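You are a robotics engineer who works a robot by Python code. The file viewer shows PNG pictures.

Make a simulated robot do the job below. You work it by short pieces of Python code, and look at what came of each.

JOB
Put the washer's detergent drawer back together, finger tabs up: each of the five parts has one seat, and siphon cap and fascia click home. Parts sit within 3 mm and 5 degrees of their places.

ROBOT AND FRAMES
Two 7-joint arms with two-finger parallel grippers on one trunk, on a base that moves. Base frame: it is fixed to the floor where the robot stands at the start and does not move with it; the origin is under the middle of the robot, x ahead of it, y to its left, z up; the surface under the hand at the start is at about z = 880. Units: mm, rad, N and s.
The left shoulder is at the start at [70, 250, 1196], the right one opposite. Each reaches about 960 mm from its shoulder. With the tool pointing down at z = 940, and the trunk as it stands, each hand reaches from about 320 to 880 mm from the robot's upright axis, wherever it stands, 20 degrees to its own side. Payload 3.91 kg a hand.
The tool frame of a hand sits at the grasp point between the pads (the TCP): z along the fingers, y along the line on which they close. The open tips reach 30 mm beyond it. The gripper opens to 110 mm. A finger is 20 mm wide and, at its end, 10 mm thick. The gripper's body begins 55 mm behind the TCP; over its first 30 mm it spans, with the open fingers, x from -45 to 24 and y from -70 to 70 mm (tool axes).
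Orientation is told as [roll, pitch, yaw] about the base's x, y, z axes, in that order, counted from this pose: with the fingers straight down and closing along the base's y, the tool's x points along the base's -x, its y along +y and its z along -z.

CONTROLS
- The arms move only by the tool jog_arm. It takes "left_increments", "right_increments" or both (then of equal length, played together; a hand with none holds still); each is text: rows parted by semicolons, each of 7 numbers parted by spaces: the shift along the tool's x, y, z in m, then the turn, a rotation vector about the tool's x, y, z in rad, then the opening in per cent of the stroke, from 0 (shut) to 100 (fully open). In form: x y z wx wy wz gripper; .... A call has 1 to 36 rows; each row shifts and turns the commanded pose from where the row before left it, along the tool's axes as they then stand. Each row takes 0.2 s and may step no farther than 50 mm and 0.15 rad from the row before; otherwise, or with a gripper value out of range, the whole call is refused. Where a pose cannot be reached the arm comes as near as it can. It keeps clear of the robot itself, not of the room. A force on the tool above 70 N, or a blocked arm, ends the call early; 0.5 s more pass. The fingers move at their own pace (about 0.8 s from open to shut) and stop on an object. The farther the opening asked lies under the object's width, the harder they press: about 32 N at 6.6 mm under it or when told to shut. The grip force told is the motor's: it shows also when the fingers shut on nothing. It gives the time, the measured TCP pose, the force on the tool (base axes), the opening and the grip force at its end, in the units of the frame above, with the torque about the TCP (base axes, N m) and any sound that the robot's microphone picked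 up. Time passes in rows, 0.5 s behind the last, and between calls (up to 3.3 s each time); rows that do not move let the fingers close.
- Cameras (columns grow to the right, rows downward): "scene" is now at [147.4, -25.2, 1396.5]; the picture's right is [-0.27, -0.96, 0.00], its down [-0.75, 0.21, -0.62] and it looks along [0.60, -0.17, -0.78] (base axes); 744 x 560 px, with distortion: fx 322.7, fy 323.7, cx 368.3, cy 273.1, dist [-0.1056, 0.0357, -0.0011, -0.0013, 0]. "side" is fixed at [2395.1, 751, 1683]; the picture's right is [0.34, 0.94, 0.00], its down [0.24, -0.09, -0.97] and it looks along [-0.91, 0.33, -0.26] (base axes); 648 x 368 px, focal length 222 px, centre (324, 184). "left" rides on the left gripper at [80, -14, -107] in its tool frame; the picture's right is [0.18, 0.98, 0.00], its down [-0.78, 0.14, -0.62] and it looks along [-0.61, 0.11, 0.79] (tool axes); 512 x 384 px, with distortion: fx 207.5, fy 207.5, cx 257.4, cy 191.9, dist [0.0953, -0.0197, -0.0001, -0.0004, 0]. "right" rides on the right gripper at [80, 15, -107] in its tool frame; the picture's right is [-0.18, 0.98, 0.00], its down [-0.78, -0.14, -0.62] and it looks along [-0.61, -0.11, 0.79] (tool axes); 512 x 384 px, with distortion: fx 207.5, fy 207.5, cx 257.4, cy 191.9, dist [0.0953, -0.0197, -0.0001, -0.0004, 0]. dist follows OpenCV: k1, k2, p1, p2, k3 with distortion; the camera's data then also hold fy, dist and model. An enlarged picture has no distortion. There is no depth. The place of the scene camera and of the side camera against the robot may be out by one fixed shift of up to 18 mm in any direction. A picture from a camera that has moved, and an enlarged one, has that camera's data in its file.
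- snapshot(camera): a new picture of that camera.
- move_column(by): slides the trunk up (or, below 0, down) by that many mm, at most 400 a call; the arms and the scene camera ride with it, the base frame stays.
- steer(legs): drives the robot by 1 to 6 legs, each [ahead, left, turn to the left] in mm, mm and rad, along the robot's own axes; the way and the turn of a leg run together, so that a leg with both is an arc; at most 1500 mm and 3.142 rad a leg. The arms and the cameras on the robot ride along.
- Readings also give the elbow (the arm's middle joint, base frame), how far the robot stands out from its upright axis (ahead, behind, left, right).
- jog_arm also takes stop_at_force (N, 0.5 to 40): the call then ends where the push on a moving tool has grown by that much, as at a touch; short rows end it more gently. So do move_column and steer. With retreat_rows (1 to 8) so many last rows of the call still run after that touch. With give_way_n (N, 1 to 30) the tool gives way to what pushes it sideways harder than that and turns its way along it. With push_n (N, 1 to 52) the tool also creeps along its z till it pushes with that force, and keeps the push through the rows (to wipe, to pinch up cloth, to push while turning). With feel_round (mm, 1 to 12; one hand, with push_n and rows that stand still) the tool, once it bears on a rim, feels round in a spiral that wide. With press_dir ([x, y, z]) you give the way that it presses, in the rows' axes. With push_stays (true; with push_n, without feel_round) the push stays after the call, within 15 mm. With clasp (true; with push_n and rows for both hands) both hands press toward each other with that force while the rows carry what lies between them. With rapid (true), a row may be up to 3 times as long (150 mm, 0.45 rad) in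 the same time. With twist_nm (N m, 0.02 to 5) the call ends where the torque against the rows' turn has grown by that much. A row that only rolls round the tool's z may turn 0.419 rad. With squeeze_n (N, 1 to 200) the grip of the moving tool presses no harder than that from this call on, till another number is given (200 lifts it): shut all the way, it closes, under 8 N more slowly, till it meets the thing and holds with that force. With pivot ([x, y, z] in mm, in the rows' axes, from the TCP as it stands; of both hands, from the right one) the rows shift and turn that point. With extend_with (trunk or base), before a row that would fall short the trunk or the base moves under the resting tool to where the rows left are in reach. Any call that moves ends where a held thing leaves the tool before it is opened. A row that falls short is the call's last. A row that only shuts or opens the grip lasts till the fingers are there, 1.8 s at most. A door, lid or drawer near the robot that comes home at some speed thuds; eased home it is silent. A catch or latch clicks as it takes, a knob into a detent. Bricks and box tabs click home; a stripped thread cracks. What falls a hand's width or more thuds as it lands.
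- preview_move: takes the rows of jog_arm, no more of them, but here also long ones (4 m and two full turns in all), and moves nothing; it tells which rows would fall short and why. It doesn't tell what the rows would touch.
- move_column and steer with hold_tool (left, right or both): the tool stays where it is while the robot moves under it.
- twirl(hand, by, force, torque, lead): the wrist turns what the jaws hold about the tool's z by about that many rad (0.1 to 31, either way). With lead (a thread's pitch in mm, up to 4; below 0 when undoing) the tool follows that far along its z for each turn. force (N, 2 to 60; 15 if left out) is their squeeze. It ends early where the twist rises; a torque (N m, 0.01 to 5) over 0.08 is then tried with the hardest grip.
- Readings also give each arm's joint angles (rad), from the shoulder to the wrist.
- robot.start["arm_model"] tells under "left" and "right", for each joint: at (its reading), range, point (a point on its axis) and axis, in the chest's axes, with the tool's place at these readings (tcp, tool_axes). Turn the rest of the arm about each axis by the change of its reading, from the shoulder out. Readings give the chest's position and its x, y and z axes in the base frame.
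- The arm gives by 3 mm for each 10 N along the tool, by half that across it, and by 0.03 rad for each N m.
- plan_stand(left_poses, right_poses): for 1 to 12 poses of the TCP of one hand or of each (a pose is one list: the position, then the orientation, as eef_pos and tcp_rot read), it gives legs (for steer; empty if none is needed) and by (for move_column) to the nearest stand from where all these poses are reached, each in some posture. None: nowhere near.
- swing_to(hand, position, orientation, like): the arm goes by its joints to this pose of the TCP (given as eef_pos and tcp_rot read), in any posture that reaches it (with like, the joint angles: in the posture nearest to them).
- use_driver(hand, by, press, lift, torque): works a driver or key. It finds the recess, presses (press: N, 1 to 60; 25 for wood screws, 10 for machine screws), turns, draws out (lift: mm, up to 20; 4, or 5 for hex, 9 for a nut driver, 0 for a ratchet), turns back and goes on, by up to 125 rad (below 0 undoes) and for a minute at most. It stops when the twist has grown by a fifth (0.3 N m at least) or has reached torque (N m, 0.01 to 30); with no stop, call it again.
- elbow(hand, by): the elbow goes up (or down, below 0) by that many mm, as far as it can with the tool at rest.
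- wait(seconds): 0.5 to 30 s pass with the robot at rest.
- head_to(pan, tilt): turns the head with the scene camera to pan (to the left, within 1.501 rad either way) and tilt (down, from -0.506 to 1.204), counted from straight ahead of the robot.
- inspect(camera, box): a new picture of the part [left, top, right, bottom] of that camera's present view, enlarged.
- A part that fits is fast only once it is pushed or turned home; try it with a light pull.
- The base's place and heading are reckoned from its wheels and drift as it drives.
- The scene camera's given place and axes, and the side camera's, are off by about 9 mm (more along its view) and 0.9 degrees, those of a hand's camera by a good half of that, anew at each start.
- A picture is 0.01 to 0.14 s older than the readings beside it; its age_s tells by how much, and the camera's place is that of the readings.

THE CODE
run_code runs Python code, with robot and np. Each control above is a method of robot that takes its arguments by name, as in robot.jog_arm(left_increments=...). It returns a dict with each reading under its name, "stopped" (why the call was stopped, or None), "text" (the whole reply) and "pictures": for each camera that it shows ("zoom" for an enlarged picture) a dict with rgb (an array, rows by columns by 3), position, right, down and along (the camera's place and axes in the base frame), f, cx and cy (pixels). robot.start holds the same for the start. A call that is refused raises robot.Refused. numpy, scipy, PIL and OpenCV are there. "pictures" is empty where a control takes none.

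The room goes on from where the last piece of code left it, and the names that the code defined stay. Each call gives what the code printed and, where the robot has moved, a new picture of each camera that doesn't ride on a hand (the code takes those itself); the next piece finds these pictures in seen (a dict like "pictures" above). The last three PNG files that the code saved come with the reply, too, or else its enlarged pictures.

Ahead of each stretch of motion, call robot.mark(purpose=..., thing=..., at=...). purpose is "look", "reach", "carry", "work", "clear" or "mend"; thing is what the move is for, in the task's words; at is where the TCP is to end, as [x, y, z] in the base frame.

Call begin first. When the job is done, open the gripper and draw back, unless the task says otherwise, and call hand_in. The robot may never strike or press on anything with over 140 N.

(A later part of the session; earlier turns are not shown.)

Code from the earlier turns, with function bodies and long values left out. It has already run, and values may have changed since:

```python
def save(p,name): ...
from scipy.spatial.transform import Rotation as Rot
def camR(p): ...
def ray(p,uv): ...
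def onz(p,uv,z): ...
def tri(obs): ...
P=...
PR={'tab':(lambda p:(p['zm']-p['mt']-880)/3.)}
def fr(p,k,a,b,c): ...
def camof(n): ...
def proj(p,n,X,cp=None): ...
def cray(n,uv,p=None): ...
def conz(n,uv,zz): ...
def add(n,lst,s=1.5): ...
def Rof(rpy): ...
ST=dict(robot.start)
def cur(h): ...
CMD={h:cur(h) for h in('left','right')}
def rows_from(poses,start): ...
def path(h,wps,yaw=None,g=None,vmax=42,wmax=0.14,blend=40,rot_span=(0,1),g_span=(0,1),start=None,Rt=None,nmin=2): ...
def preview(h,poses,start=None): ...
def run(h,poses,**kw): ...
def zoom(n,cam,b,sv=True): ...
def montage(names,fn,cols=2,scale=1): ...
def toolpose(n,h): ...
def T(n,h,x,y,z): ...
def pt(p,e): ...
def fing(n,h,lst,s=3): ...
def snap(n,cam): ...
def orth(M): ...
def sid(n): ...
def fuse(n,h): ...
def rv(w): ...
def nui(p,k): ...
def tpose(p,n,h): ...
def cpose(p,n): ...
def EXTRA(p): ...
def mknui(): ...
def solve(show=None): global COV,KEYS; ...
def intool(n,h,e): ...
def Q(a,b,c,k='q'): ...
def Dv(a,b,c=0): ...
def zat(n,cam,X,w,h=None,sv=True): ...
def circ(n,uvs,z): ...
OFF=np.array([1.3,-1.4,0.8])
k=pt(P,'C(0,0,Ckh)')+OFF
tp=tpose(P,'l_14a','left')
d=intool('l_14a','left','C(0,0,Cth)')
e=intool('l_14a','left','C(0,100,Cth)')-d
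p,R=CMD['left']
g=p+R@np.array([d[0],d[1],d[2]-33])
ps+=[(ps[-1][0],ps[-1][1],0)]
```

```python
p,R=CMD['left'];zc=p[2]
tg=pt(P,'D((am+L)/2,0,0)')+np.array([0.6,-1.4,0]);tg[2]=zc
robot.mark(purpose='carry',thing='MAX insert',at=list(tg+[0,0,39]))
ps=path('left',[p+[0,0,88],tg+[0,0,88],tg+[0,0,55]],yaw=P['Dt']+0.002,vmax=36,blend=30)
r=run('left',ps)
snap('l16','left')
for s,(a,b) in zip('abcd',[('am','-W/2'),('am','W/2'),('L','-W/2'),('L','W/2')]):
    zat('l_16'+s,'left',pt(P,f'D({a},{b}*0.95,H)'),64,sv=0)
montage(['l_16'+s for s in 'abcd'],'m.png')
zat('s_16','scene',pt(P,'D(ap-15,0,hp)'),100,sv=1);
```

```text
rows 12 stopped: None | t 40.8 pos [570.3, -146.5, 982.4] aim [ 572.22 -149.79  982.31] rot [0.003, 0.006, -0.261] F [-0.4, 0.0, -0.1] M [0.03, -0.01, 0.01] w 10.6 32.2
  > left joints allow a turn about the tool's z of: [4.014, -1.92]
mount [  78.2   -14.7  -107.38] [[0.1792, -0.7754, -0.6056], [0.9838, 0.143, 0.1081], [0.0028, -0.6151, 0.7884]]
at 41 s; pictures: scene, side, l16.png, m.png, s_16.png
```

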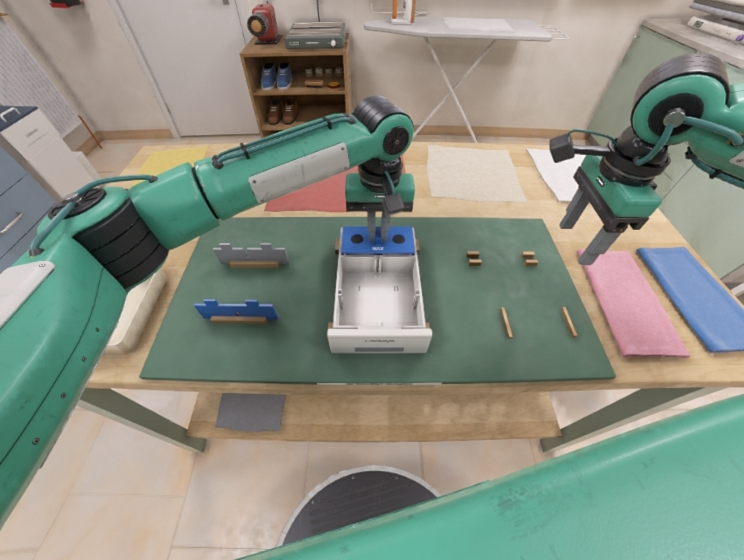

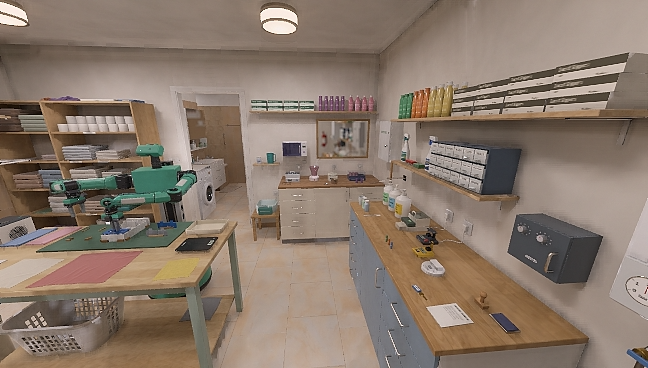

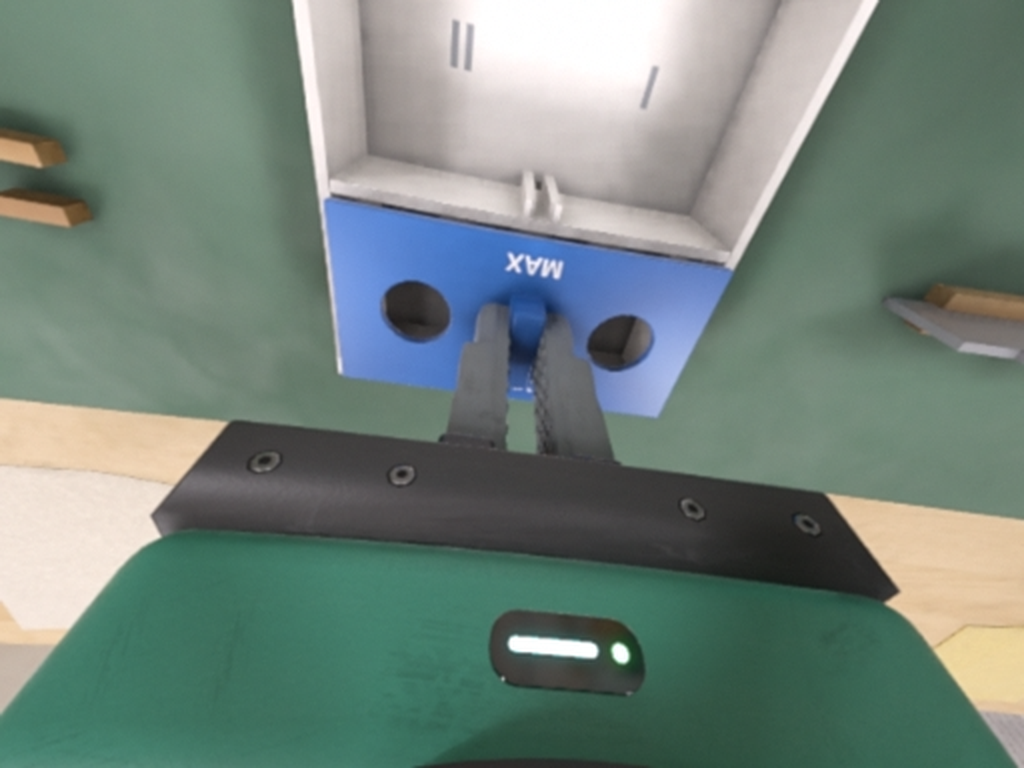

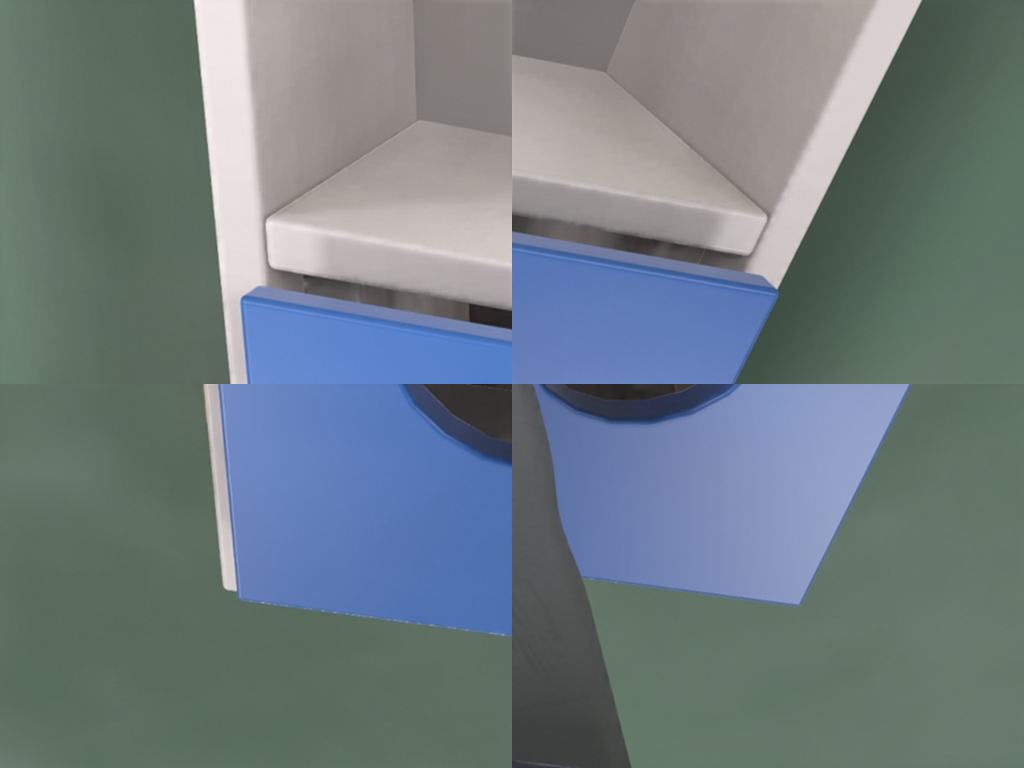

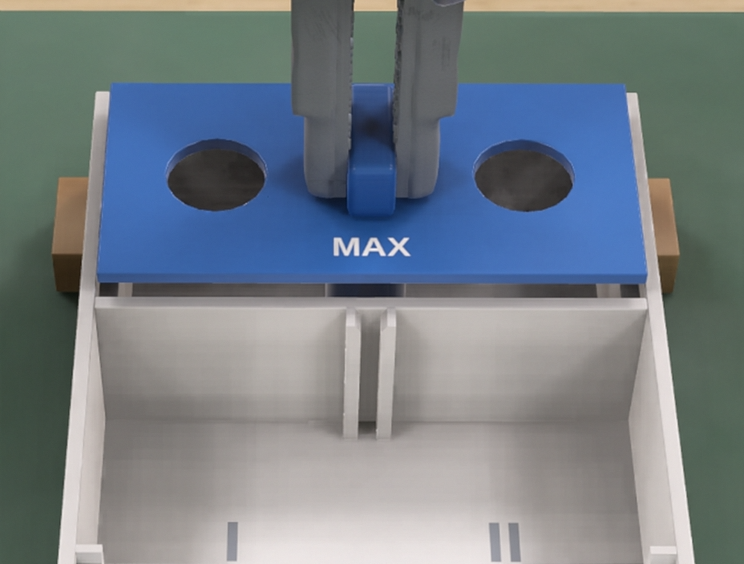

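```python
def held(k,a,b,c):
    P.update({k+'a':a,k+'b':b,k+'c':c,k+'ra':0,k+'rb':0,k+'rc':0})
    PR[k]=lambda p:[p[k+'ra']/6,p[k+'rb']/6,p[k+'rc']/15]
held('c',188,0,55)
PR['cz']=lambda p:(p['cc']-55)/0.7
add('l_16a',[('D(am,-W/2+t,H)',(264,218)),('D(am+t,-W/2+t,H)',(267,267)),('D(am,-W/2+t,fl)',(417,120)),(Q('-CW','-CL','Cth','c'),(240,297)),(Q('-CW','-CL',0,'c'),(260,284))],2)
add('l_16b',[('D(am,W/2-t,H)',(258,215)),('D(am+t,W/2-t,H)',(238,257)),('D(am,W/2-t,fl)',(96,72)),(Q('-CW','CL','Cth','c'),(268,292)),(Q('-CW','CL',0,'c'),(250,276))],2)
add('l_16c',[('D(L,-W/2,H)',(222,206)),(Q('CW','-CL','Cth','c'),(237,215))],2)
add('l_16d',[(Q('CW','CL','Cth','c'),(289,222))],2)
add('s_16',[('D(L,W/2,H)',(95,91)),('D(L,-W/2,H)',(637,93)),('D(am,W/2-t,H)',(95,308)),('D(am,-W/2+t,H)',(647,310)),('D(aI,bI,fl)',(232,542)),('D(aI,-bI,fl)',(505,543)),('D(am-gd,gw,fl)',(343,438)),('D(am-gd,-gw,fl)',(391,438)),
 (Q('CW','CL','Cth','c'),(111,83)),(Q('CW','-CL','Cth','c'),(626,84.5)),(Q('-CW','CL',0,'c'),(97,283)),(Q('-CW','-CL',0,'c'),(646,284.5))])
solve(show='zm|C|D|c[abcr]|am|L|W|t$|H')
print('centre a',(P['am']+P['L'])/2, 'ledge',[ (h,proj(P,'s_14',pt(P,f'D(L-t,W/2-t,{h})'))) for h in (36,38,40,42)])
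```

```text
cost 87.01265151437049 287
zm=891.93(0.7); Dx=389.89(0.3); Dy=-100.37(0.3); Dt=-14.74(0.1); L=227.32(0.4); W=147.47(0.3); H=49.18(0.3); t=3.94(0.1); am=148.72(0.3); Cx=544.02(0.4); Cy=70.21(0.3); Ct=-15.18(0.1); CL=69.01(0.1); CW=34.45(0.1); Cth=3.36(0.2); Ckl=15.21(0.2); Ckw=5.60(0.2); Ckh=20.82(0.5); Cho=39.97(0.4); ca=187.15(0.3); cb=-0.04(0.1); cc=54.26(0.4); cra=-0.73(3.4); crb=-2.06(3.9); crc=-1.10(1.8)
centre a 188.02163743341856 ledge [(36, array([116.52, 134.83])), (38, array([116.1 , 129.61])), (40, array([115.68, 124.37])), (42, array([115.26, 119.1 ]))]
at 41 s; pictures: none, as the robot has not moved
```

```python
p,R=CMD['left']
q=p+Dv(0.8,0.0);R2=Rot.from_rotvec([0,0,0.001]).as_matrix()@R
ps=[(q+[0,0,-k],R2,0) for k in(1.5,3.5,6,9,11.5,13.3,14.6)]
r=run('left',ps,stop_at_force=4)
zat('s_17','scene',pt(P,'D(ap-15,0,hp)'),100,sv=1);snap('l17','left')
```

```text
rows 7 stopped: stopped in row 7 (left hand): the force on the tool changed by as much as was asked; the commanded pose now lies on the row's line, as far along as the tool got | t 42.9 pos [572.0, -147.4, 968.9] aim [ 572.99 -149.99  967.71] rot [0.003, 0.006, -0.261] F [-0.1, 0.3, 0.4] M [0.02, 0.01, 0.05] w 10.6 32.1
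  > left joints allow a turn about the tool's z of: [4.014, -1.92]
  > stopped in row 7 (left hand): the force on the tool changed by as much as was asked; the commanded pose now lies on the row's line, as far along as the tool got
mount [  79.85  -15.87 -107.27] [[0.1785, -0.7758, -0.6052], [0.9839, 0.143, 0.107], [0.0035, -0.6146, 0.7888]]
at 43 s; pictures: scene, side, s_17.png, l17.png
```

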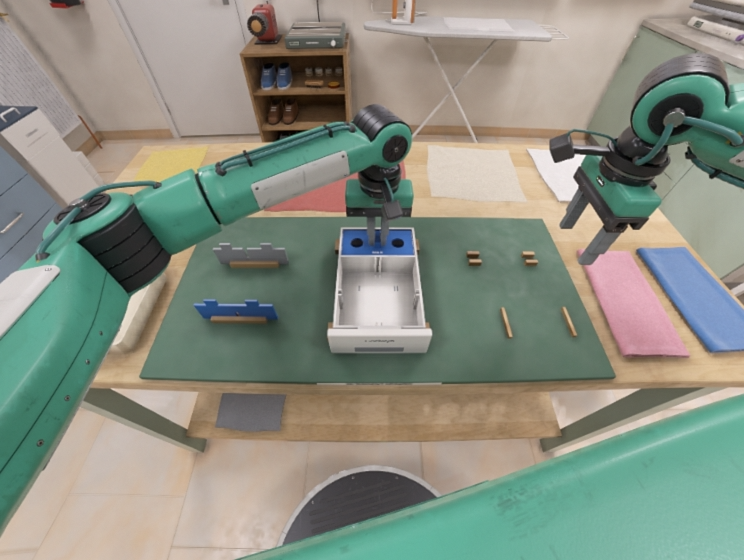

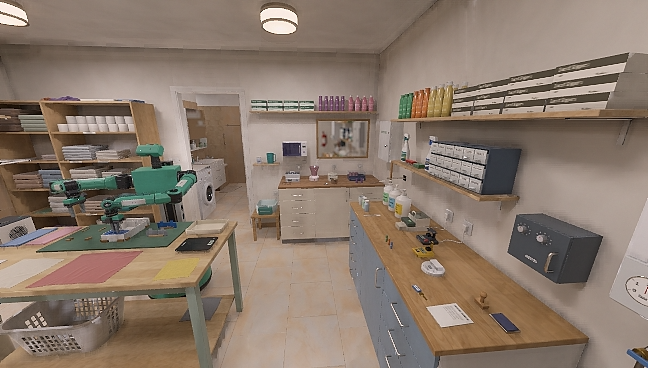

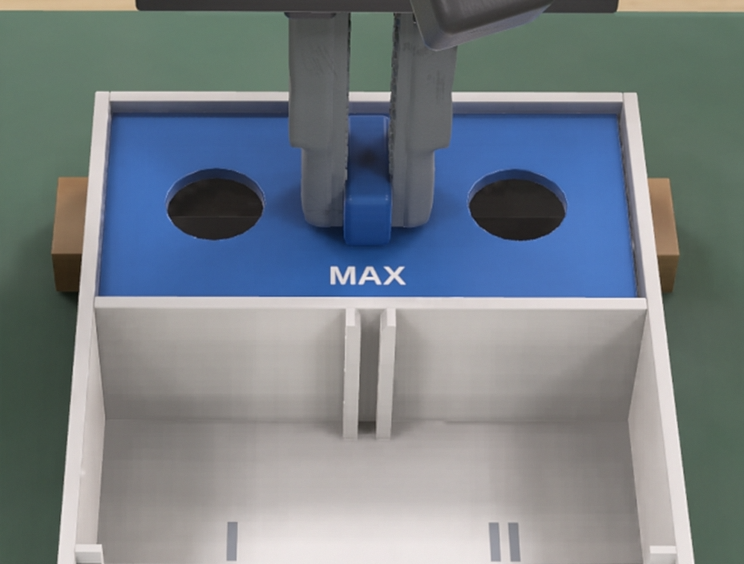

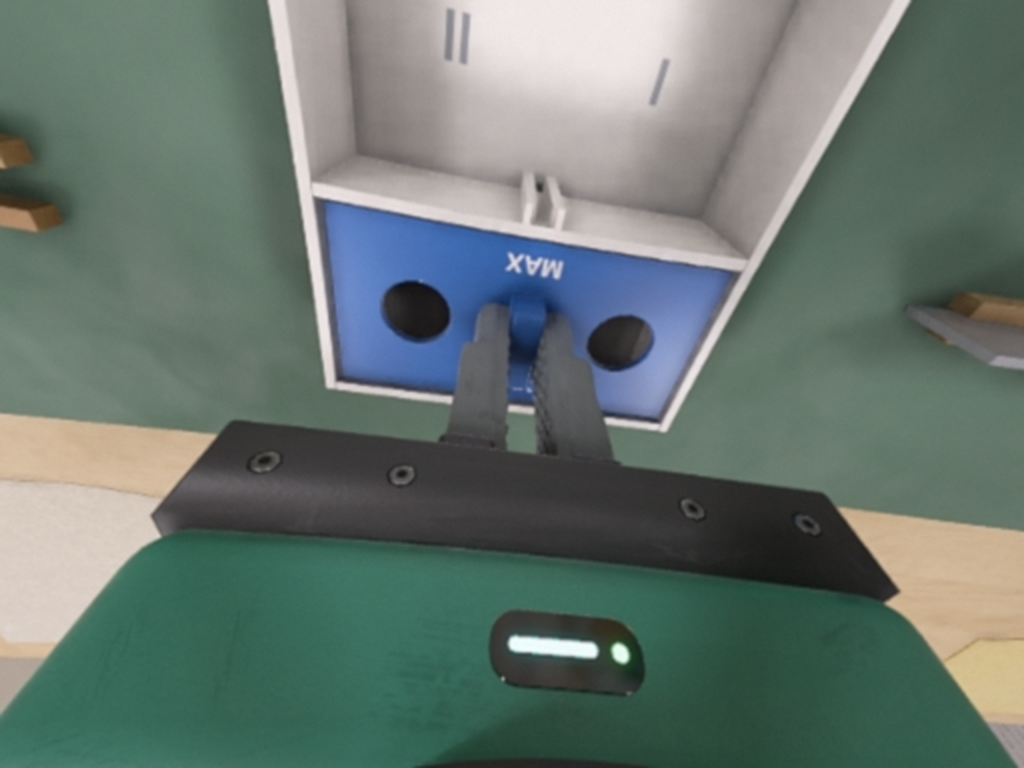

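```python
p,R=CMD['left'];p=p.copy();p[2]=968.9;CMD['left']=(p,R)
robot.mark(purpose='clear',thing='MAX insert',at=list(p))
r=run('left',[(p,R,24)])
OFF=np.array([0.7,-1.0,0.0])
k=pt(P,'G(0,-12,GH)')+OFF
robot.mark(purpose='reach',thing='grey divider',at=list(k+[0,0,14]))
ps=path('left',[p+[0,0,56],k+[0,0,88],k+[0,0,48]],yaw=P['Gt']-np.pi/2+0.002,vmax=36,blend=28,rot_span=(0.1,0.95))
preview('left',ps)
r=run('left',ps)
snap('l18','left')
zat('l_18a','left',pt(P,'G(0,GL-8,GH)'),80,sv=0);zat('l_18b','left',pt(P,'G(0,Gs,GH)'),80,sv=0);zat('l_18c','left',pt(P,'G(0,-GL+20,GH)'),90,sv=0);zat('l_18d','left',pt(P,'B(0,-45,BH)'),120,sv=0)
montage(['l_18'+s for s in 'abcd'],'m.png')
zat('s_18','scene',pt(P,'D(ap-15,0,hp)'),100,sv=1);
```

```text
rows 1 stopped: None | t 43.5 pos [571.7, -147.7, 968.7] aim [ 572.99 -149.99  968.9 ] rot [0.003, 0.006, -0.261] F [0.7, -0.4, -0.7] M [-0.03, -0.01, -0.01] w 26.6 0.1
  > left_mean force: [0.3, -0.14, 0.36]
  > right_mean force: [-0.36, -0.31, -0.37]
  > left joints allow a turn about the tool's z of: [4.014, -1.92]
18 every row is in reach
rows 18 stopped: None | t 47.3 pos [618.1, 88.2, 986.3] aim [619.66  86.55 985.04] rot [-0.003, -0.002, -1.824] F [-1.3, -0.4, 1.3] M [0.02, 0.01, 0.01] w 26.6 0.1
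  > left joints allow a turn about the tool's z of: [2.269, -3.84]
mount [  80.2   -13.69 -106.42] [[0.1799, -0.774, -0.6071], [0.9837, 0.1423, 0.1101], [0.0011, -0.617, 0.787]]
at 47 s; pictures: scene, side, l18.png, m.png, s_18.png
```

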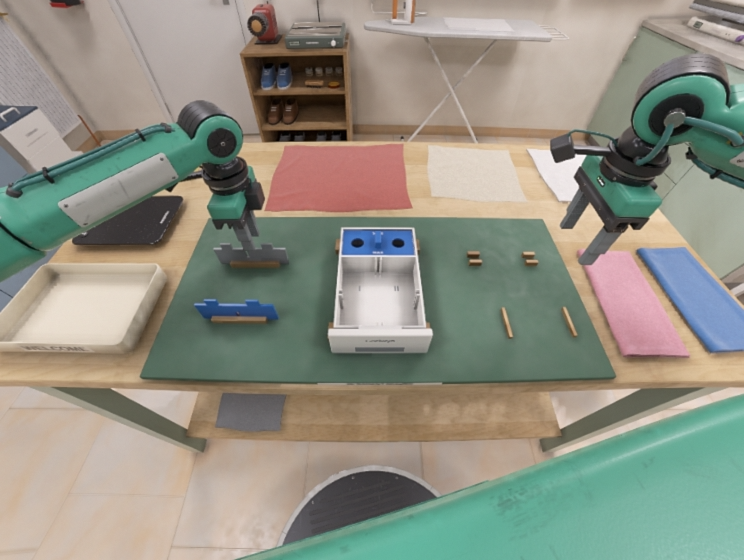

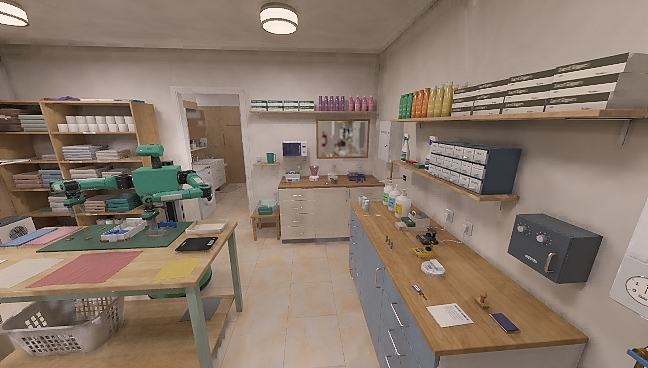

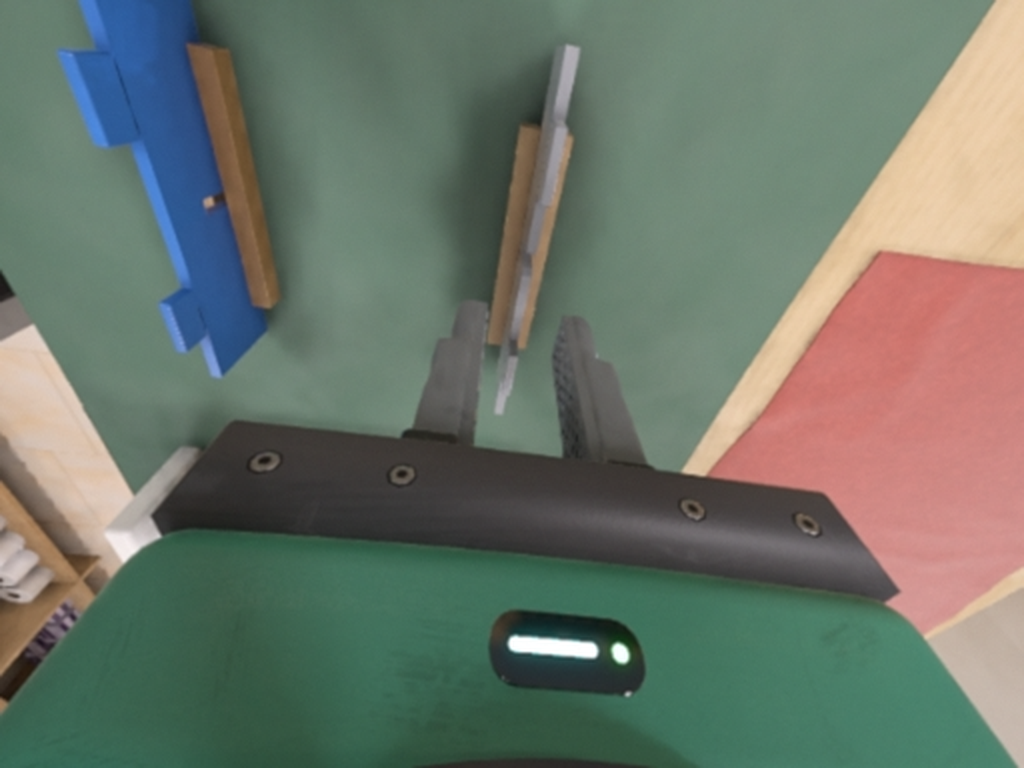

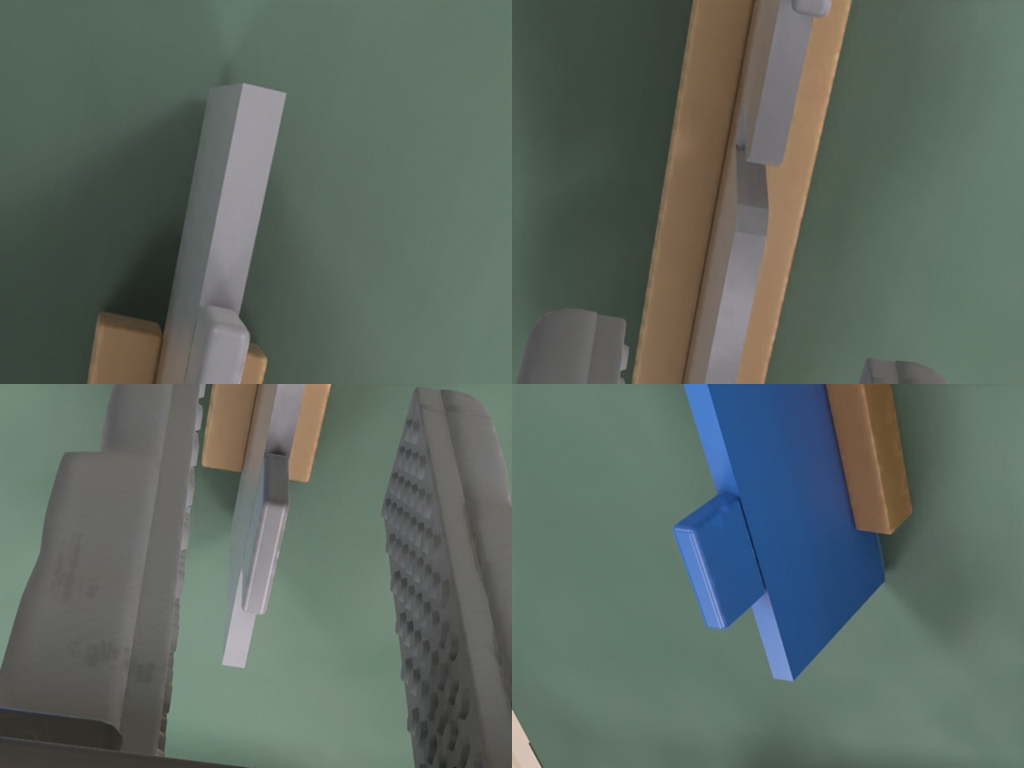

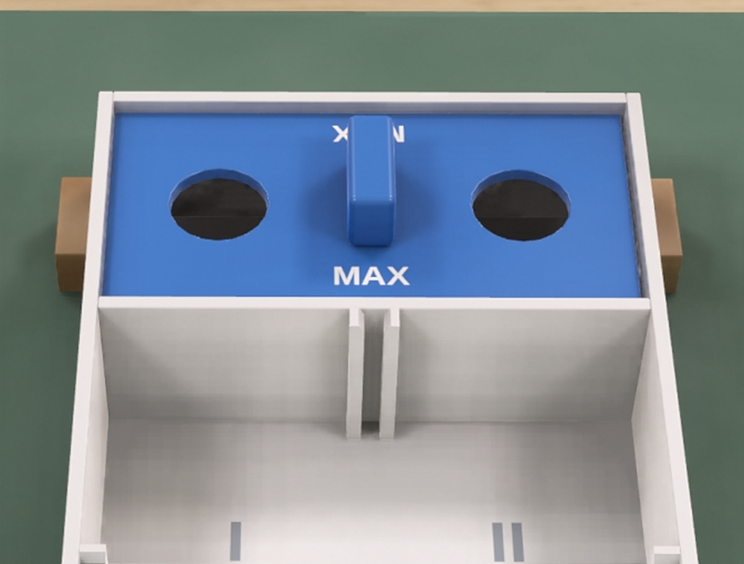

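```python
add('l_18a',[('G(-Gth,GL,GH)',(243,83)),('G(Gth,GL,GH)',(286,93))],1.5)
add('l_18b',[('G(-Gth,Gs+Gsw,GH)',(236,160)),('G(Gth,Gs+Gsw,GH)',(269,166)),('G(-Gth,Gs-Gsw,GH)',(224,230)),('G(Gth,Gs-Gsw,GH)',(256,236))],1.5)
add('l_18c',[('G(-Gth,-GL,GH)',(222,282)),('G(Gth,-GL,GH)',(245,284))],1.5)
add('l_18d',[('B(-Bth,-BL,BH)',(261,295)),('B(Bth,-BL,BH)',(282,298))],1.5)
solve(show='zm|G|B|left')
tp=tpose(P,'l_18a','left');print(tp[0],CMD['left'][0])
d=intool('l_18a','left','G(0,-12,GH)');e=intool('l_18a','left','G(0,88,GH)')-d;f=intool('l_18a','left','G(0,-12,GH-100)')-d;print(d,e,f)
assert np.hypot(d[0],d[1])<4 and 44<d[2]<54
p,R=CMD['left']
g=p+R@np.array([d[0],d[1],d[2]-14])
Rt=R@Rot.from_rotvec([0,0,np.arctan2(e[1],e[0])]).as_matrix()
ps=path('left',[g],g=18,vmax=14,Rt=Rt)
ps+=[(ps[-1][0],ps[-1][1],0)]
r=run('left',ps)
snap('l19','left')
zat('s_19','scene',pt(P,'G(0,0,GH/2)'),100,sv=1);
```

```text
cost 94.75299291922708 297
zm=892.15(0.7); Gx=621.65(0.3); Gy=99.24(0.3); Gt=-14.61(0.1); GL=71.75(0.1); GH=45.07(0.3); Gth=2.00(0.0); Gs=7.44(0.1); Gt1=43.61(0.3); Gt2=-37.20(0.3); Gtw=10.89(0.2); Gth2=13.21(0.4); Bx=495.87(0.4); By=129.98(0.3); Bt=-14.81(0.2); BL=69.45(0.2); BH=44.97(0.4); Bth=2.00(0.1); Bt1=35.85(0.2); Btw=11.27(0.2); Bth2=12.88(0.5); left0=-2.69(0.3); left1=2.33(0.4); left2=-1.67(0.6); left3=11.72(1.6); left4=-2.37(1.5); left5=3.26(1.1); Gsw=4.68(0.1)
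[619.03  88.05 986.08] [619.66  86.55 985.04]
[-0.25 -0.1  48.87] [100.     0.28  -0.53] [  0.53   0.4  100.  ]
rows 5 stopped: None | t 49.0 pos [620.5, 88.5, 951.5] aim [619.5   86.33 950.17] rot [-0.003, 0.001, -1.829] F [0.2, -1.5, 0.2] M [-0.02, 0.0, -0.03] w 2.9 32.2
  > left joints allow a turn about the tool's z of: [2.269, -3.84]
mount [  80.48  -15.96 -106.17] [[0.1774, -0.7747, -0.6069], [0.9841, 0.1414, 0.1071], [0.0029, -0.6163, 0.7875]]
at 49 s; pictures: scene, side, l19.png, s_19.png
```

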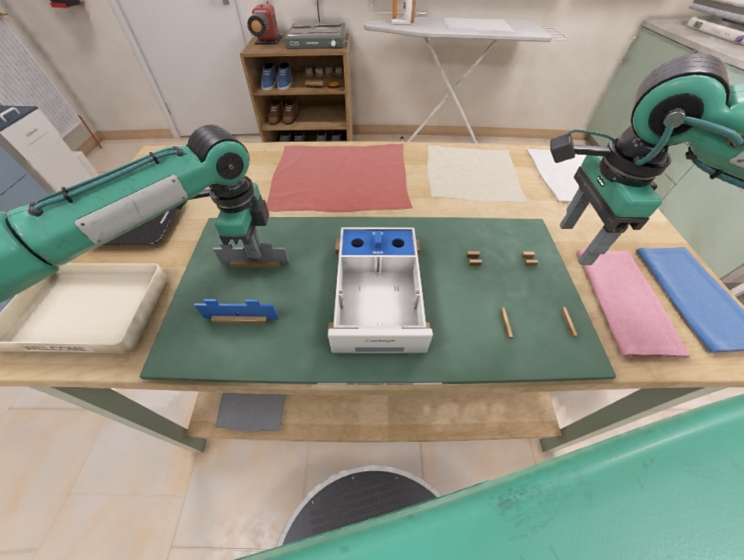

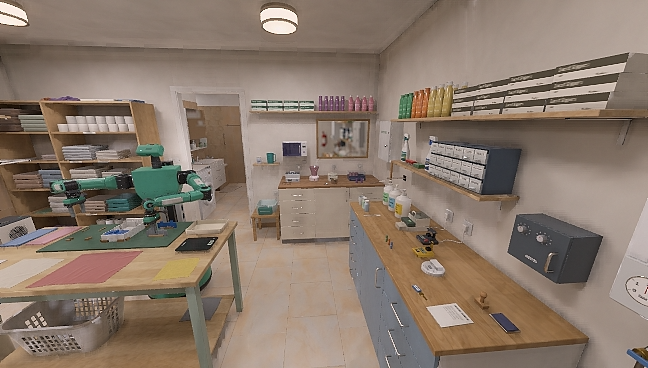

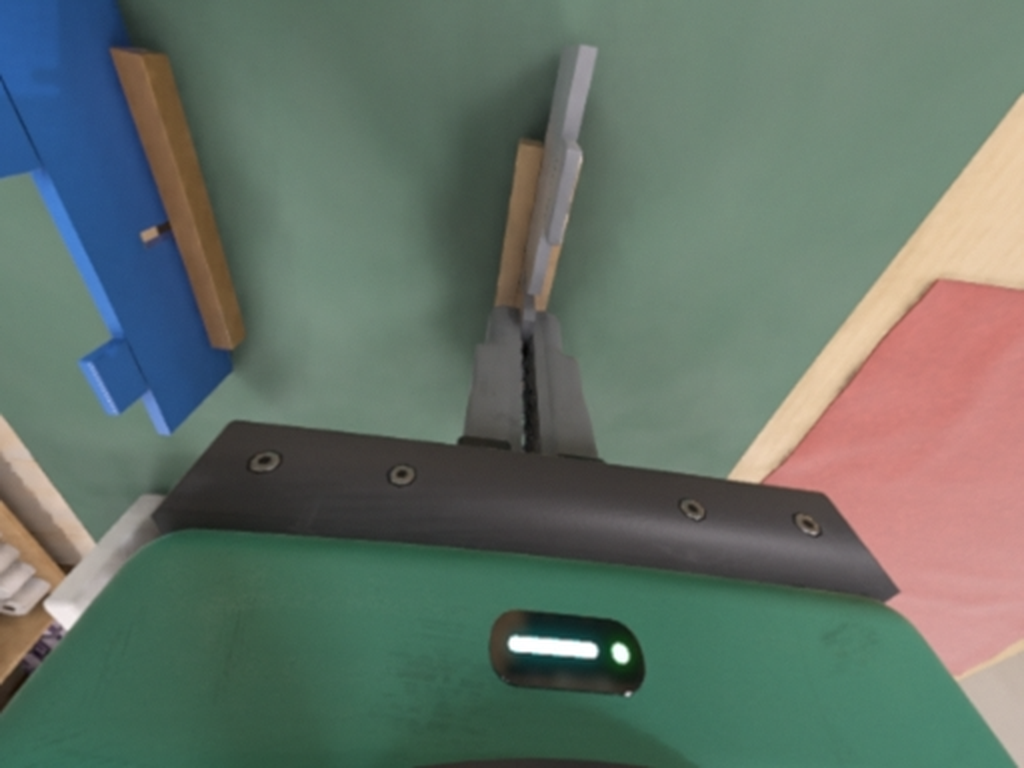

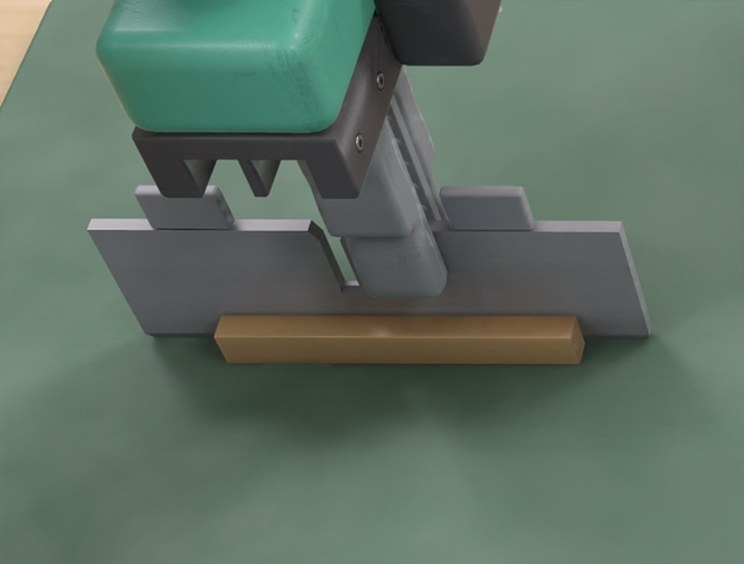

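```python
zat('l_19a','left',pt(P,'G(0,GL-8,GH)'),80,sv=0)
p,R=CMD['left'];zgr=p[2]
tg=pt(P,'D((am+t)/2+12,0,0)')+np.array([1.2,-1.7,0]);tg[2]=zgr
robot.mark(purpose='carry',thing='grey divider',at=list(tg+[0,0,4]))
Rt=Rot.from_rotvec([0,0,np.pi/2+P['Dt']-P['Gt']]).as_matrix()@R
ps=path('left',[p+[0,0,92],tg+[0,0,92],tg+[0,0,55]],Rt=Rt,vmax=36,blend=30,rot_span=(0.12,0.92))
preview('left',ps)
r=run('left',ps)
snap('l20','left')
zat('l_20a','left',pt(P,'D(8,0,H)'),64,sv=0);zat('l_20b','left',pt(P,'D(ag,0,H+40)'),80,sv=0);zat('l_20c','left',pt(P,'D(35,-W/2,H)'),150,sv=0);zat('l_20d','left',pt(P,'D(35,W/2,H)'),150,sv=0)
montage(['l_20'+s for s in 'abcd'],'m.png')
zat('s_20','scene',pt(P,'D(75,0,H+10)'),125,sv=1);zat('side_20','side',pt(P,'D(75,0,H+10)'),55,sv=0);
```

```text
19 every row is in reach
rows 19 stopped: None | t 53.2 pos [474.9, -121.4, 1006.5] aim [ 476.39 -124.48 1005.17] rot [-0.004, 0.003, -0.26] F [-0.5, -0.5, -0.9] M [0.02, -0.03, -0.02] w 2.9 32.2
  > left joints allow a turn about the tool's z of: [4.363, -1.745]
mount [  78.51  -13.78 -105.91] [[0.1777, -0.7767, -0.6043], [0.9841, 0.1403, 0.1091], [0.0001, -0.614, 0.7893]]
at 53 s; pictures: scene, side, l20.png, m.png, s_20.png
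```

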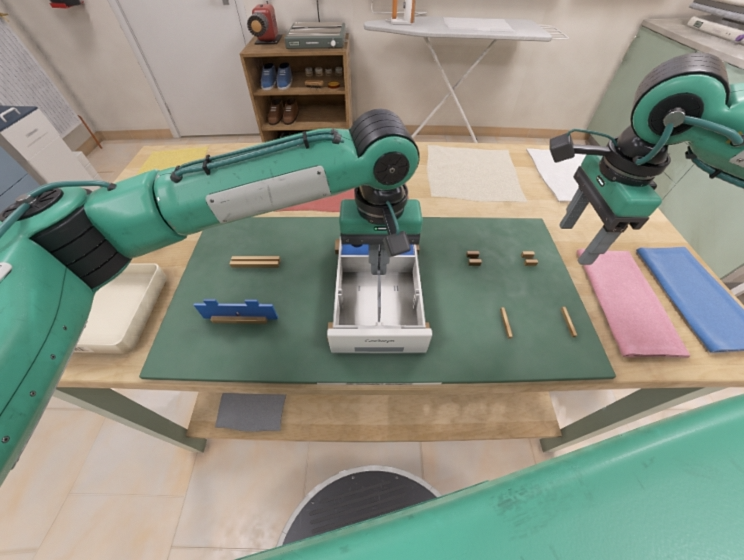

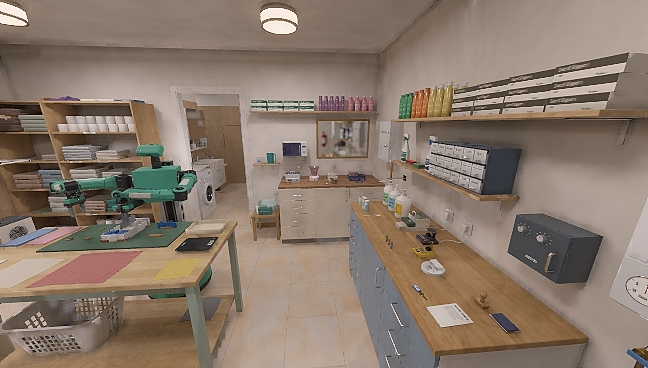

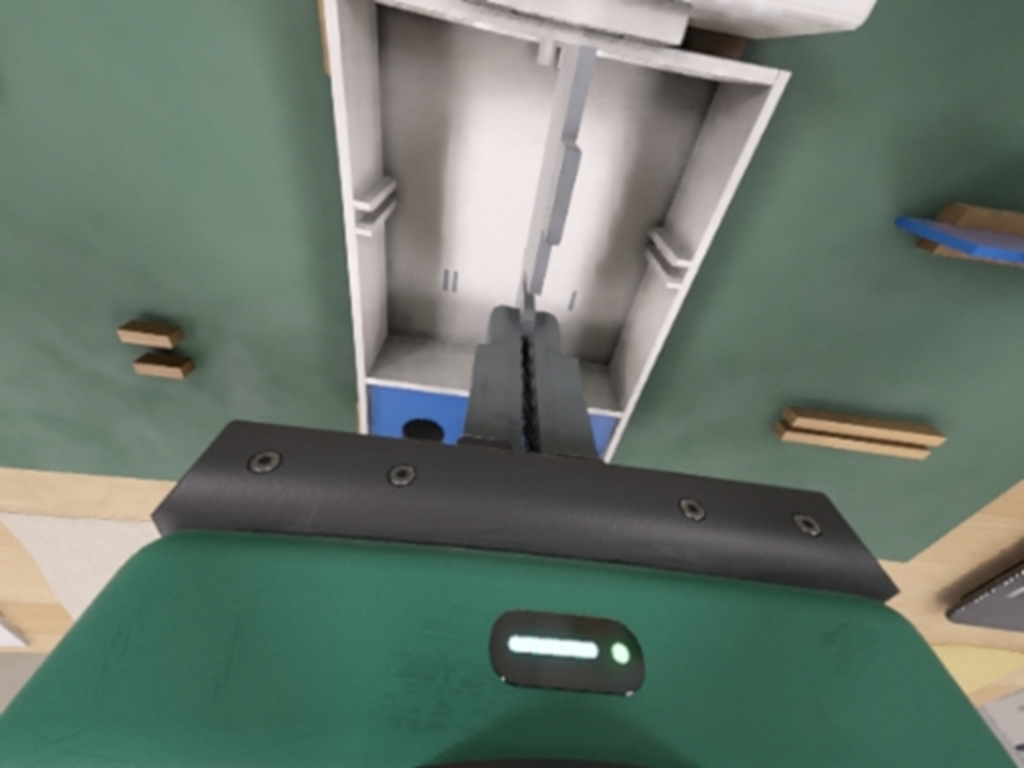

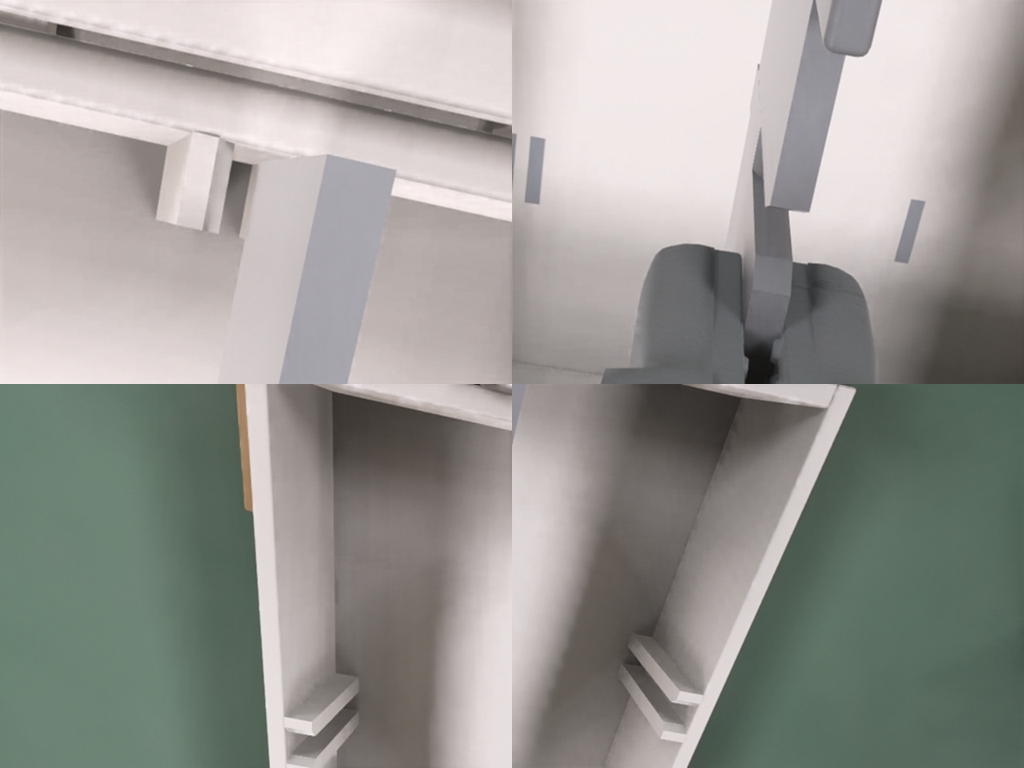

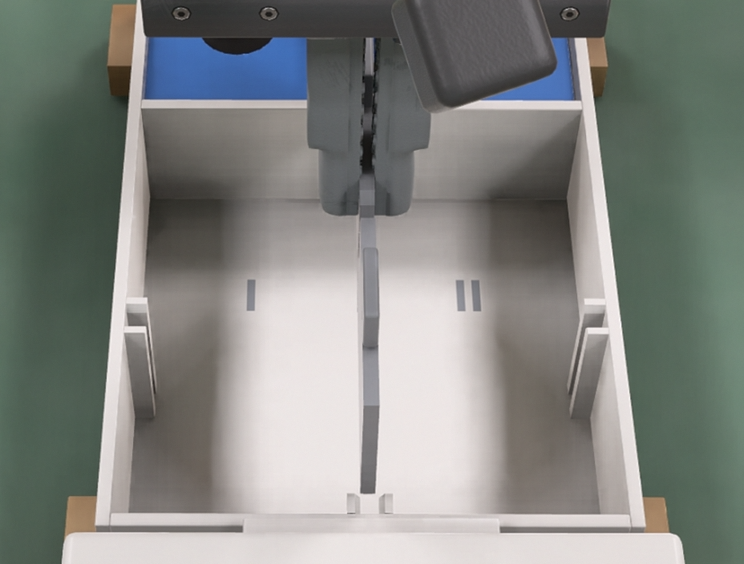

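```python
held('g',76.3,0,55)
PR['gz']=lambda p:(p['gc']-55)/0.8
add('l_20a',[(Q('-GL','-Gth','GH','g'),(327,154)),(Q('-GL','Gth','GH','g'),(396,170)),('D(t,-gw,H)',(193,132)),('D(t+gd,-gw,H)',(175,225))],2)
add('l_20b',[(Q('-Gs-Gsw','-Gth','GH','g'),(261,205)),(Q('-Gs-Gsw','Gth','GH','g'),(298,212)),(Q('-Gs+Gsw','-Gth','GH','g'),(242,290)),(Q('-Gs+Gsw','Gth','GH','g'),(278,296)),('D(aI,bI,fl)',(398,231.5))],2)
add('l_20c',[('D(ag-gw,-W/2+t,H)',(285,333)),('D(ag-gw,-W/2+t+gd,H)',(312,337)),('D(ag-gw,-W/2+t+gd,fl)',(358,293))],1.5)
add('l_20d',[('D(0,W/2,H)',(344,3)),('D(ag-gw,W/2-t,H)',(191,311)),('D(ag-gw,W/2-t-gd,H)',(170,307)),('D(ag-gw,W/2-t-gd,fl)',(121,250)),('D(ag+gw,W/2-t-gd,H)',(150,353))],1.5)
add('s_20',[('D(aI,bI,fl)',(251,295)),('D(aI,-bI,fl)',(468.5,296)),('D(t+gd,gw,H)',(347,494)),('D(t+gd,-gw,H)',(393,494)),('D(am,W/2-t,H)',(142,108)),('D(am,-W/2+t,H)',(582,109)),('D(ag+gw,W/2-t-gd,H)',(147,297)),('D(ag+gw,-W/2+t+gd,H)',(585,299)),
 (Q('-GL','Gth','GH','g'),(363,405)),(Q('-GL','-Gth','GH','g'),(379.5,405)),(Q('-GL',0,0,'g'),(367.7,493.5))],1.2)
zat('l_20e','left',pt(P,'D(am,-W/2,H)'),70,sv=0);zat('l_20f','left',pt(P,'D(am,W/2,H)'),70,sv=0)
montage(['l_20e','l_20f','side_20'],'m.png')
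solve(show='zm|G|D|g[abcr]|am|L|W|t$|H|ag')
print((P['am']+P['t'])/2)
```

```text
cost 105.13115778038471 325
zm=892.29(0.6); Dx=389.87(0.3); Dy=-100.28(0.3); Dt=-14.72(0.1); L=227.15(0.4); W=147.42(0.2); H=48.96(0.3); t=3.95(0.1); am=148.60(0.2); ag=68.77(0.1); Gx=621.61(0.3); Gy=99.23(0.3); Gt=-14.62(0.1); GL=71.73(0.1); GH=44.94(0.3); Gth=2.00(0.0); Gs=7.47(0.1); Gt1=43.62(0.3); Gt2=-37.18(0.3); Gtw=10.89(0.2); Gth2=13.24(0.3); Gsw=4.71(0.1); ga=77.23(0.3); gb=0.79(0.3); gc=55.62(0.4); gra=-1.57(4.8); grb=-2.00(4.8); grc=-2.40(2.2)
76.27585815283811
at 53 s; pictures: m.png
```

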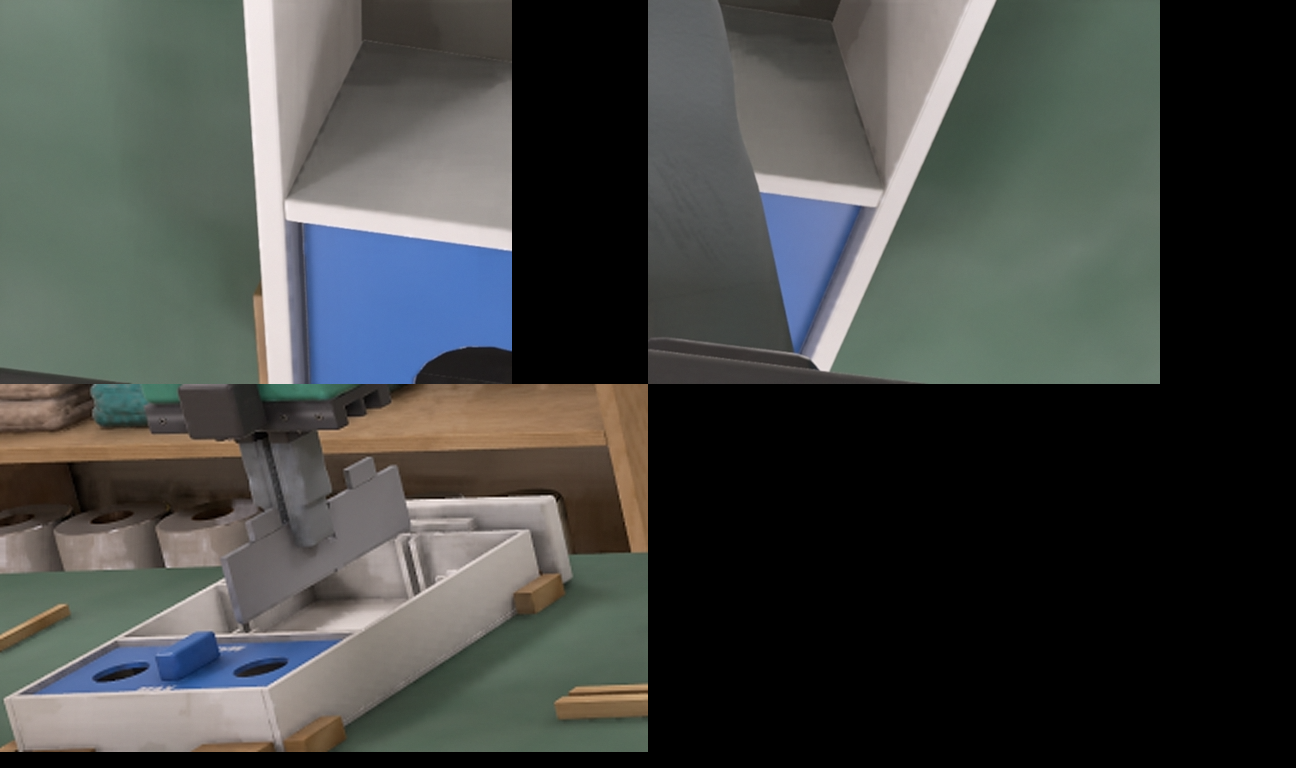

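```python
p,R=CMD['left']
q=p+Dv(-0.9,-0.8);R2=Rot.from_rotvec([0,0,0.002]).as_matrix()@R
ps=[(q+[0,0,-k],R2,0) for k in(1.5,3.5,6,9,13,18,23,28,33,38,43,47,50,52,53.2)]
z0=ST['left_eef_pos'][2]
r=run('left',ps,stop_at_force=6)
print('went',z0-r['left_eef_pos'][2])
zat('s_21','scene',pt(P,'D(75,0,H+10)'),125,sv=1);zat('side_21','side',pt(P,'D(75,0,H+10)'),55,sv=1);snap('l21','left')
```

```text
rows 15 stopped: None | t 56.4 pos [474.5, -122.2, 953.5] aim [ 475.31 -125.02  951.97] rot [-0.004, -0.001, -0.261] F [-0.4, -0.4, 3.9] M [-0.08, -0.08, 0.04] w 2.9 32.1
  > left joints allow a turn about the tool's z of: [4.363, -1.745]
went 53.0
mount [  79.3   -15.84 -107.32] [[0.1788, -0.7762, -0.6046], [0.9839, 0.1399, 0.1113], [-0.0018, -0.6147, 0.7887]]
at 56 s; pictures: scene, side, s_21.png, side_21.png, l21.png
```

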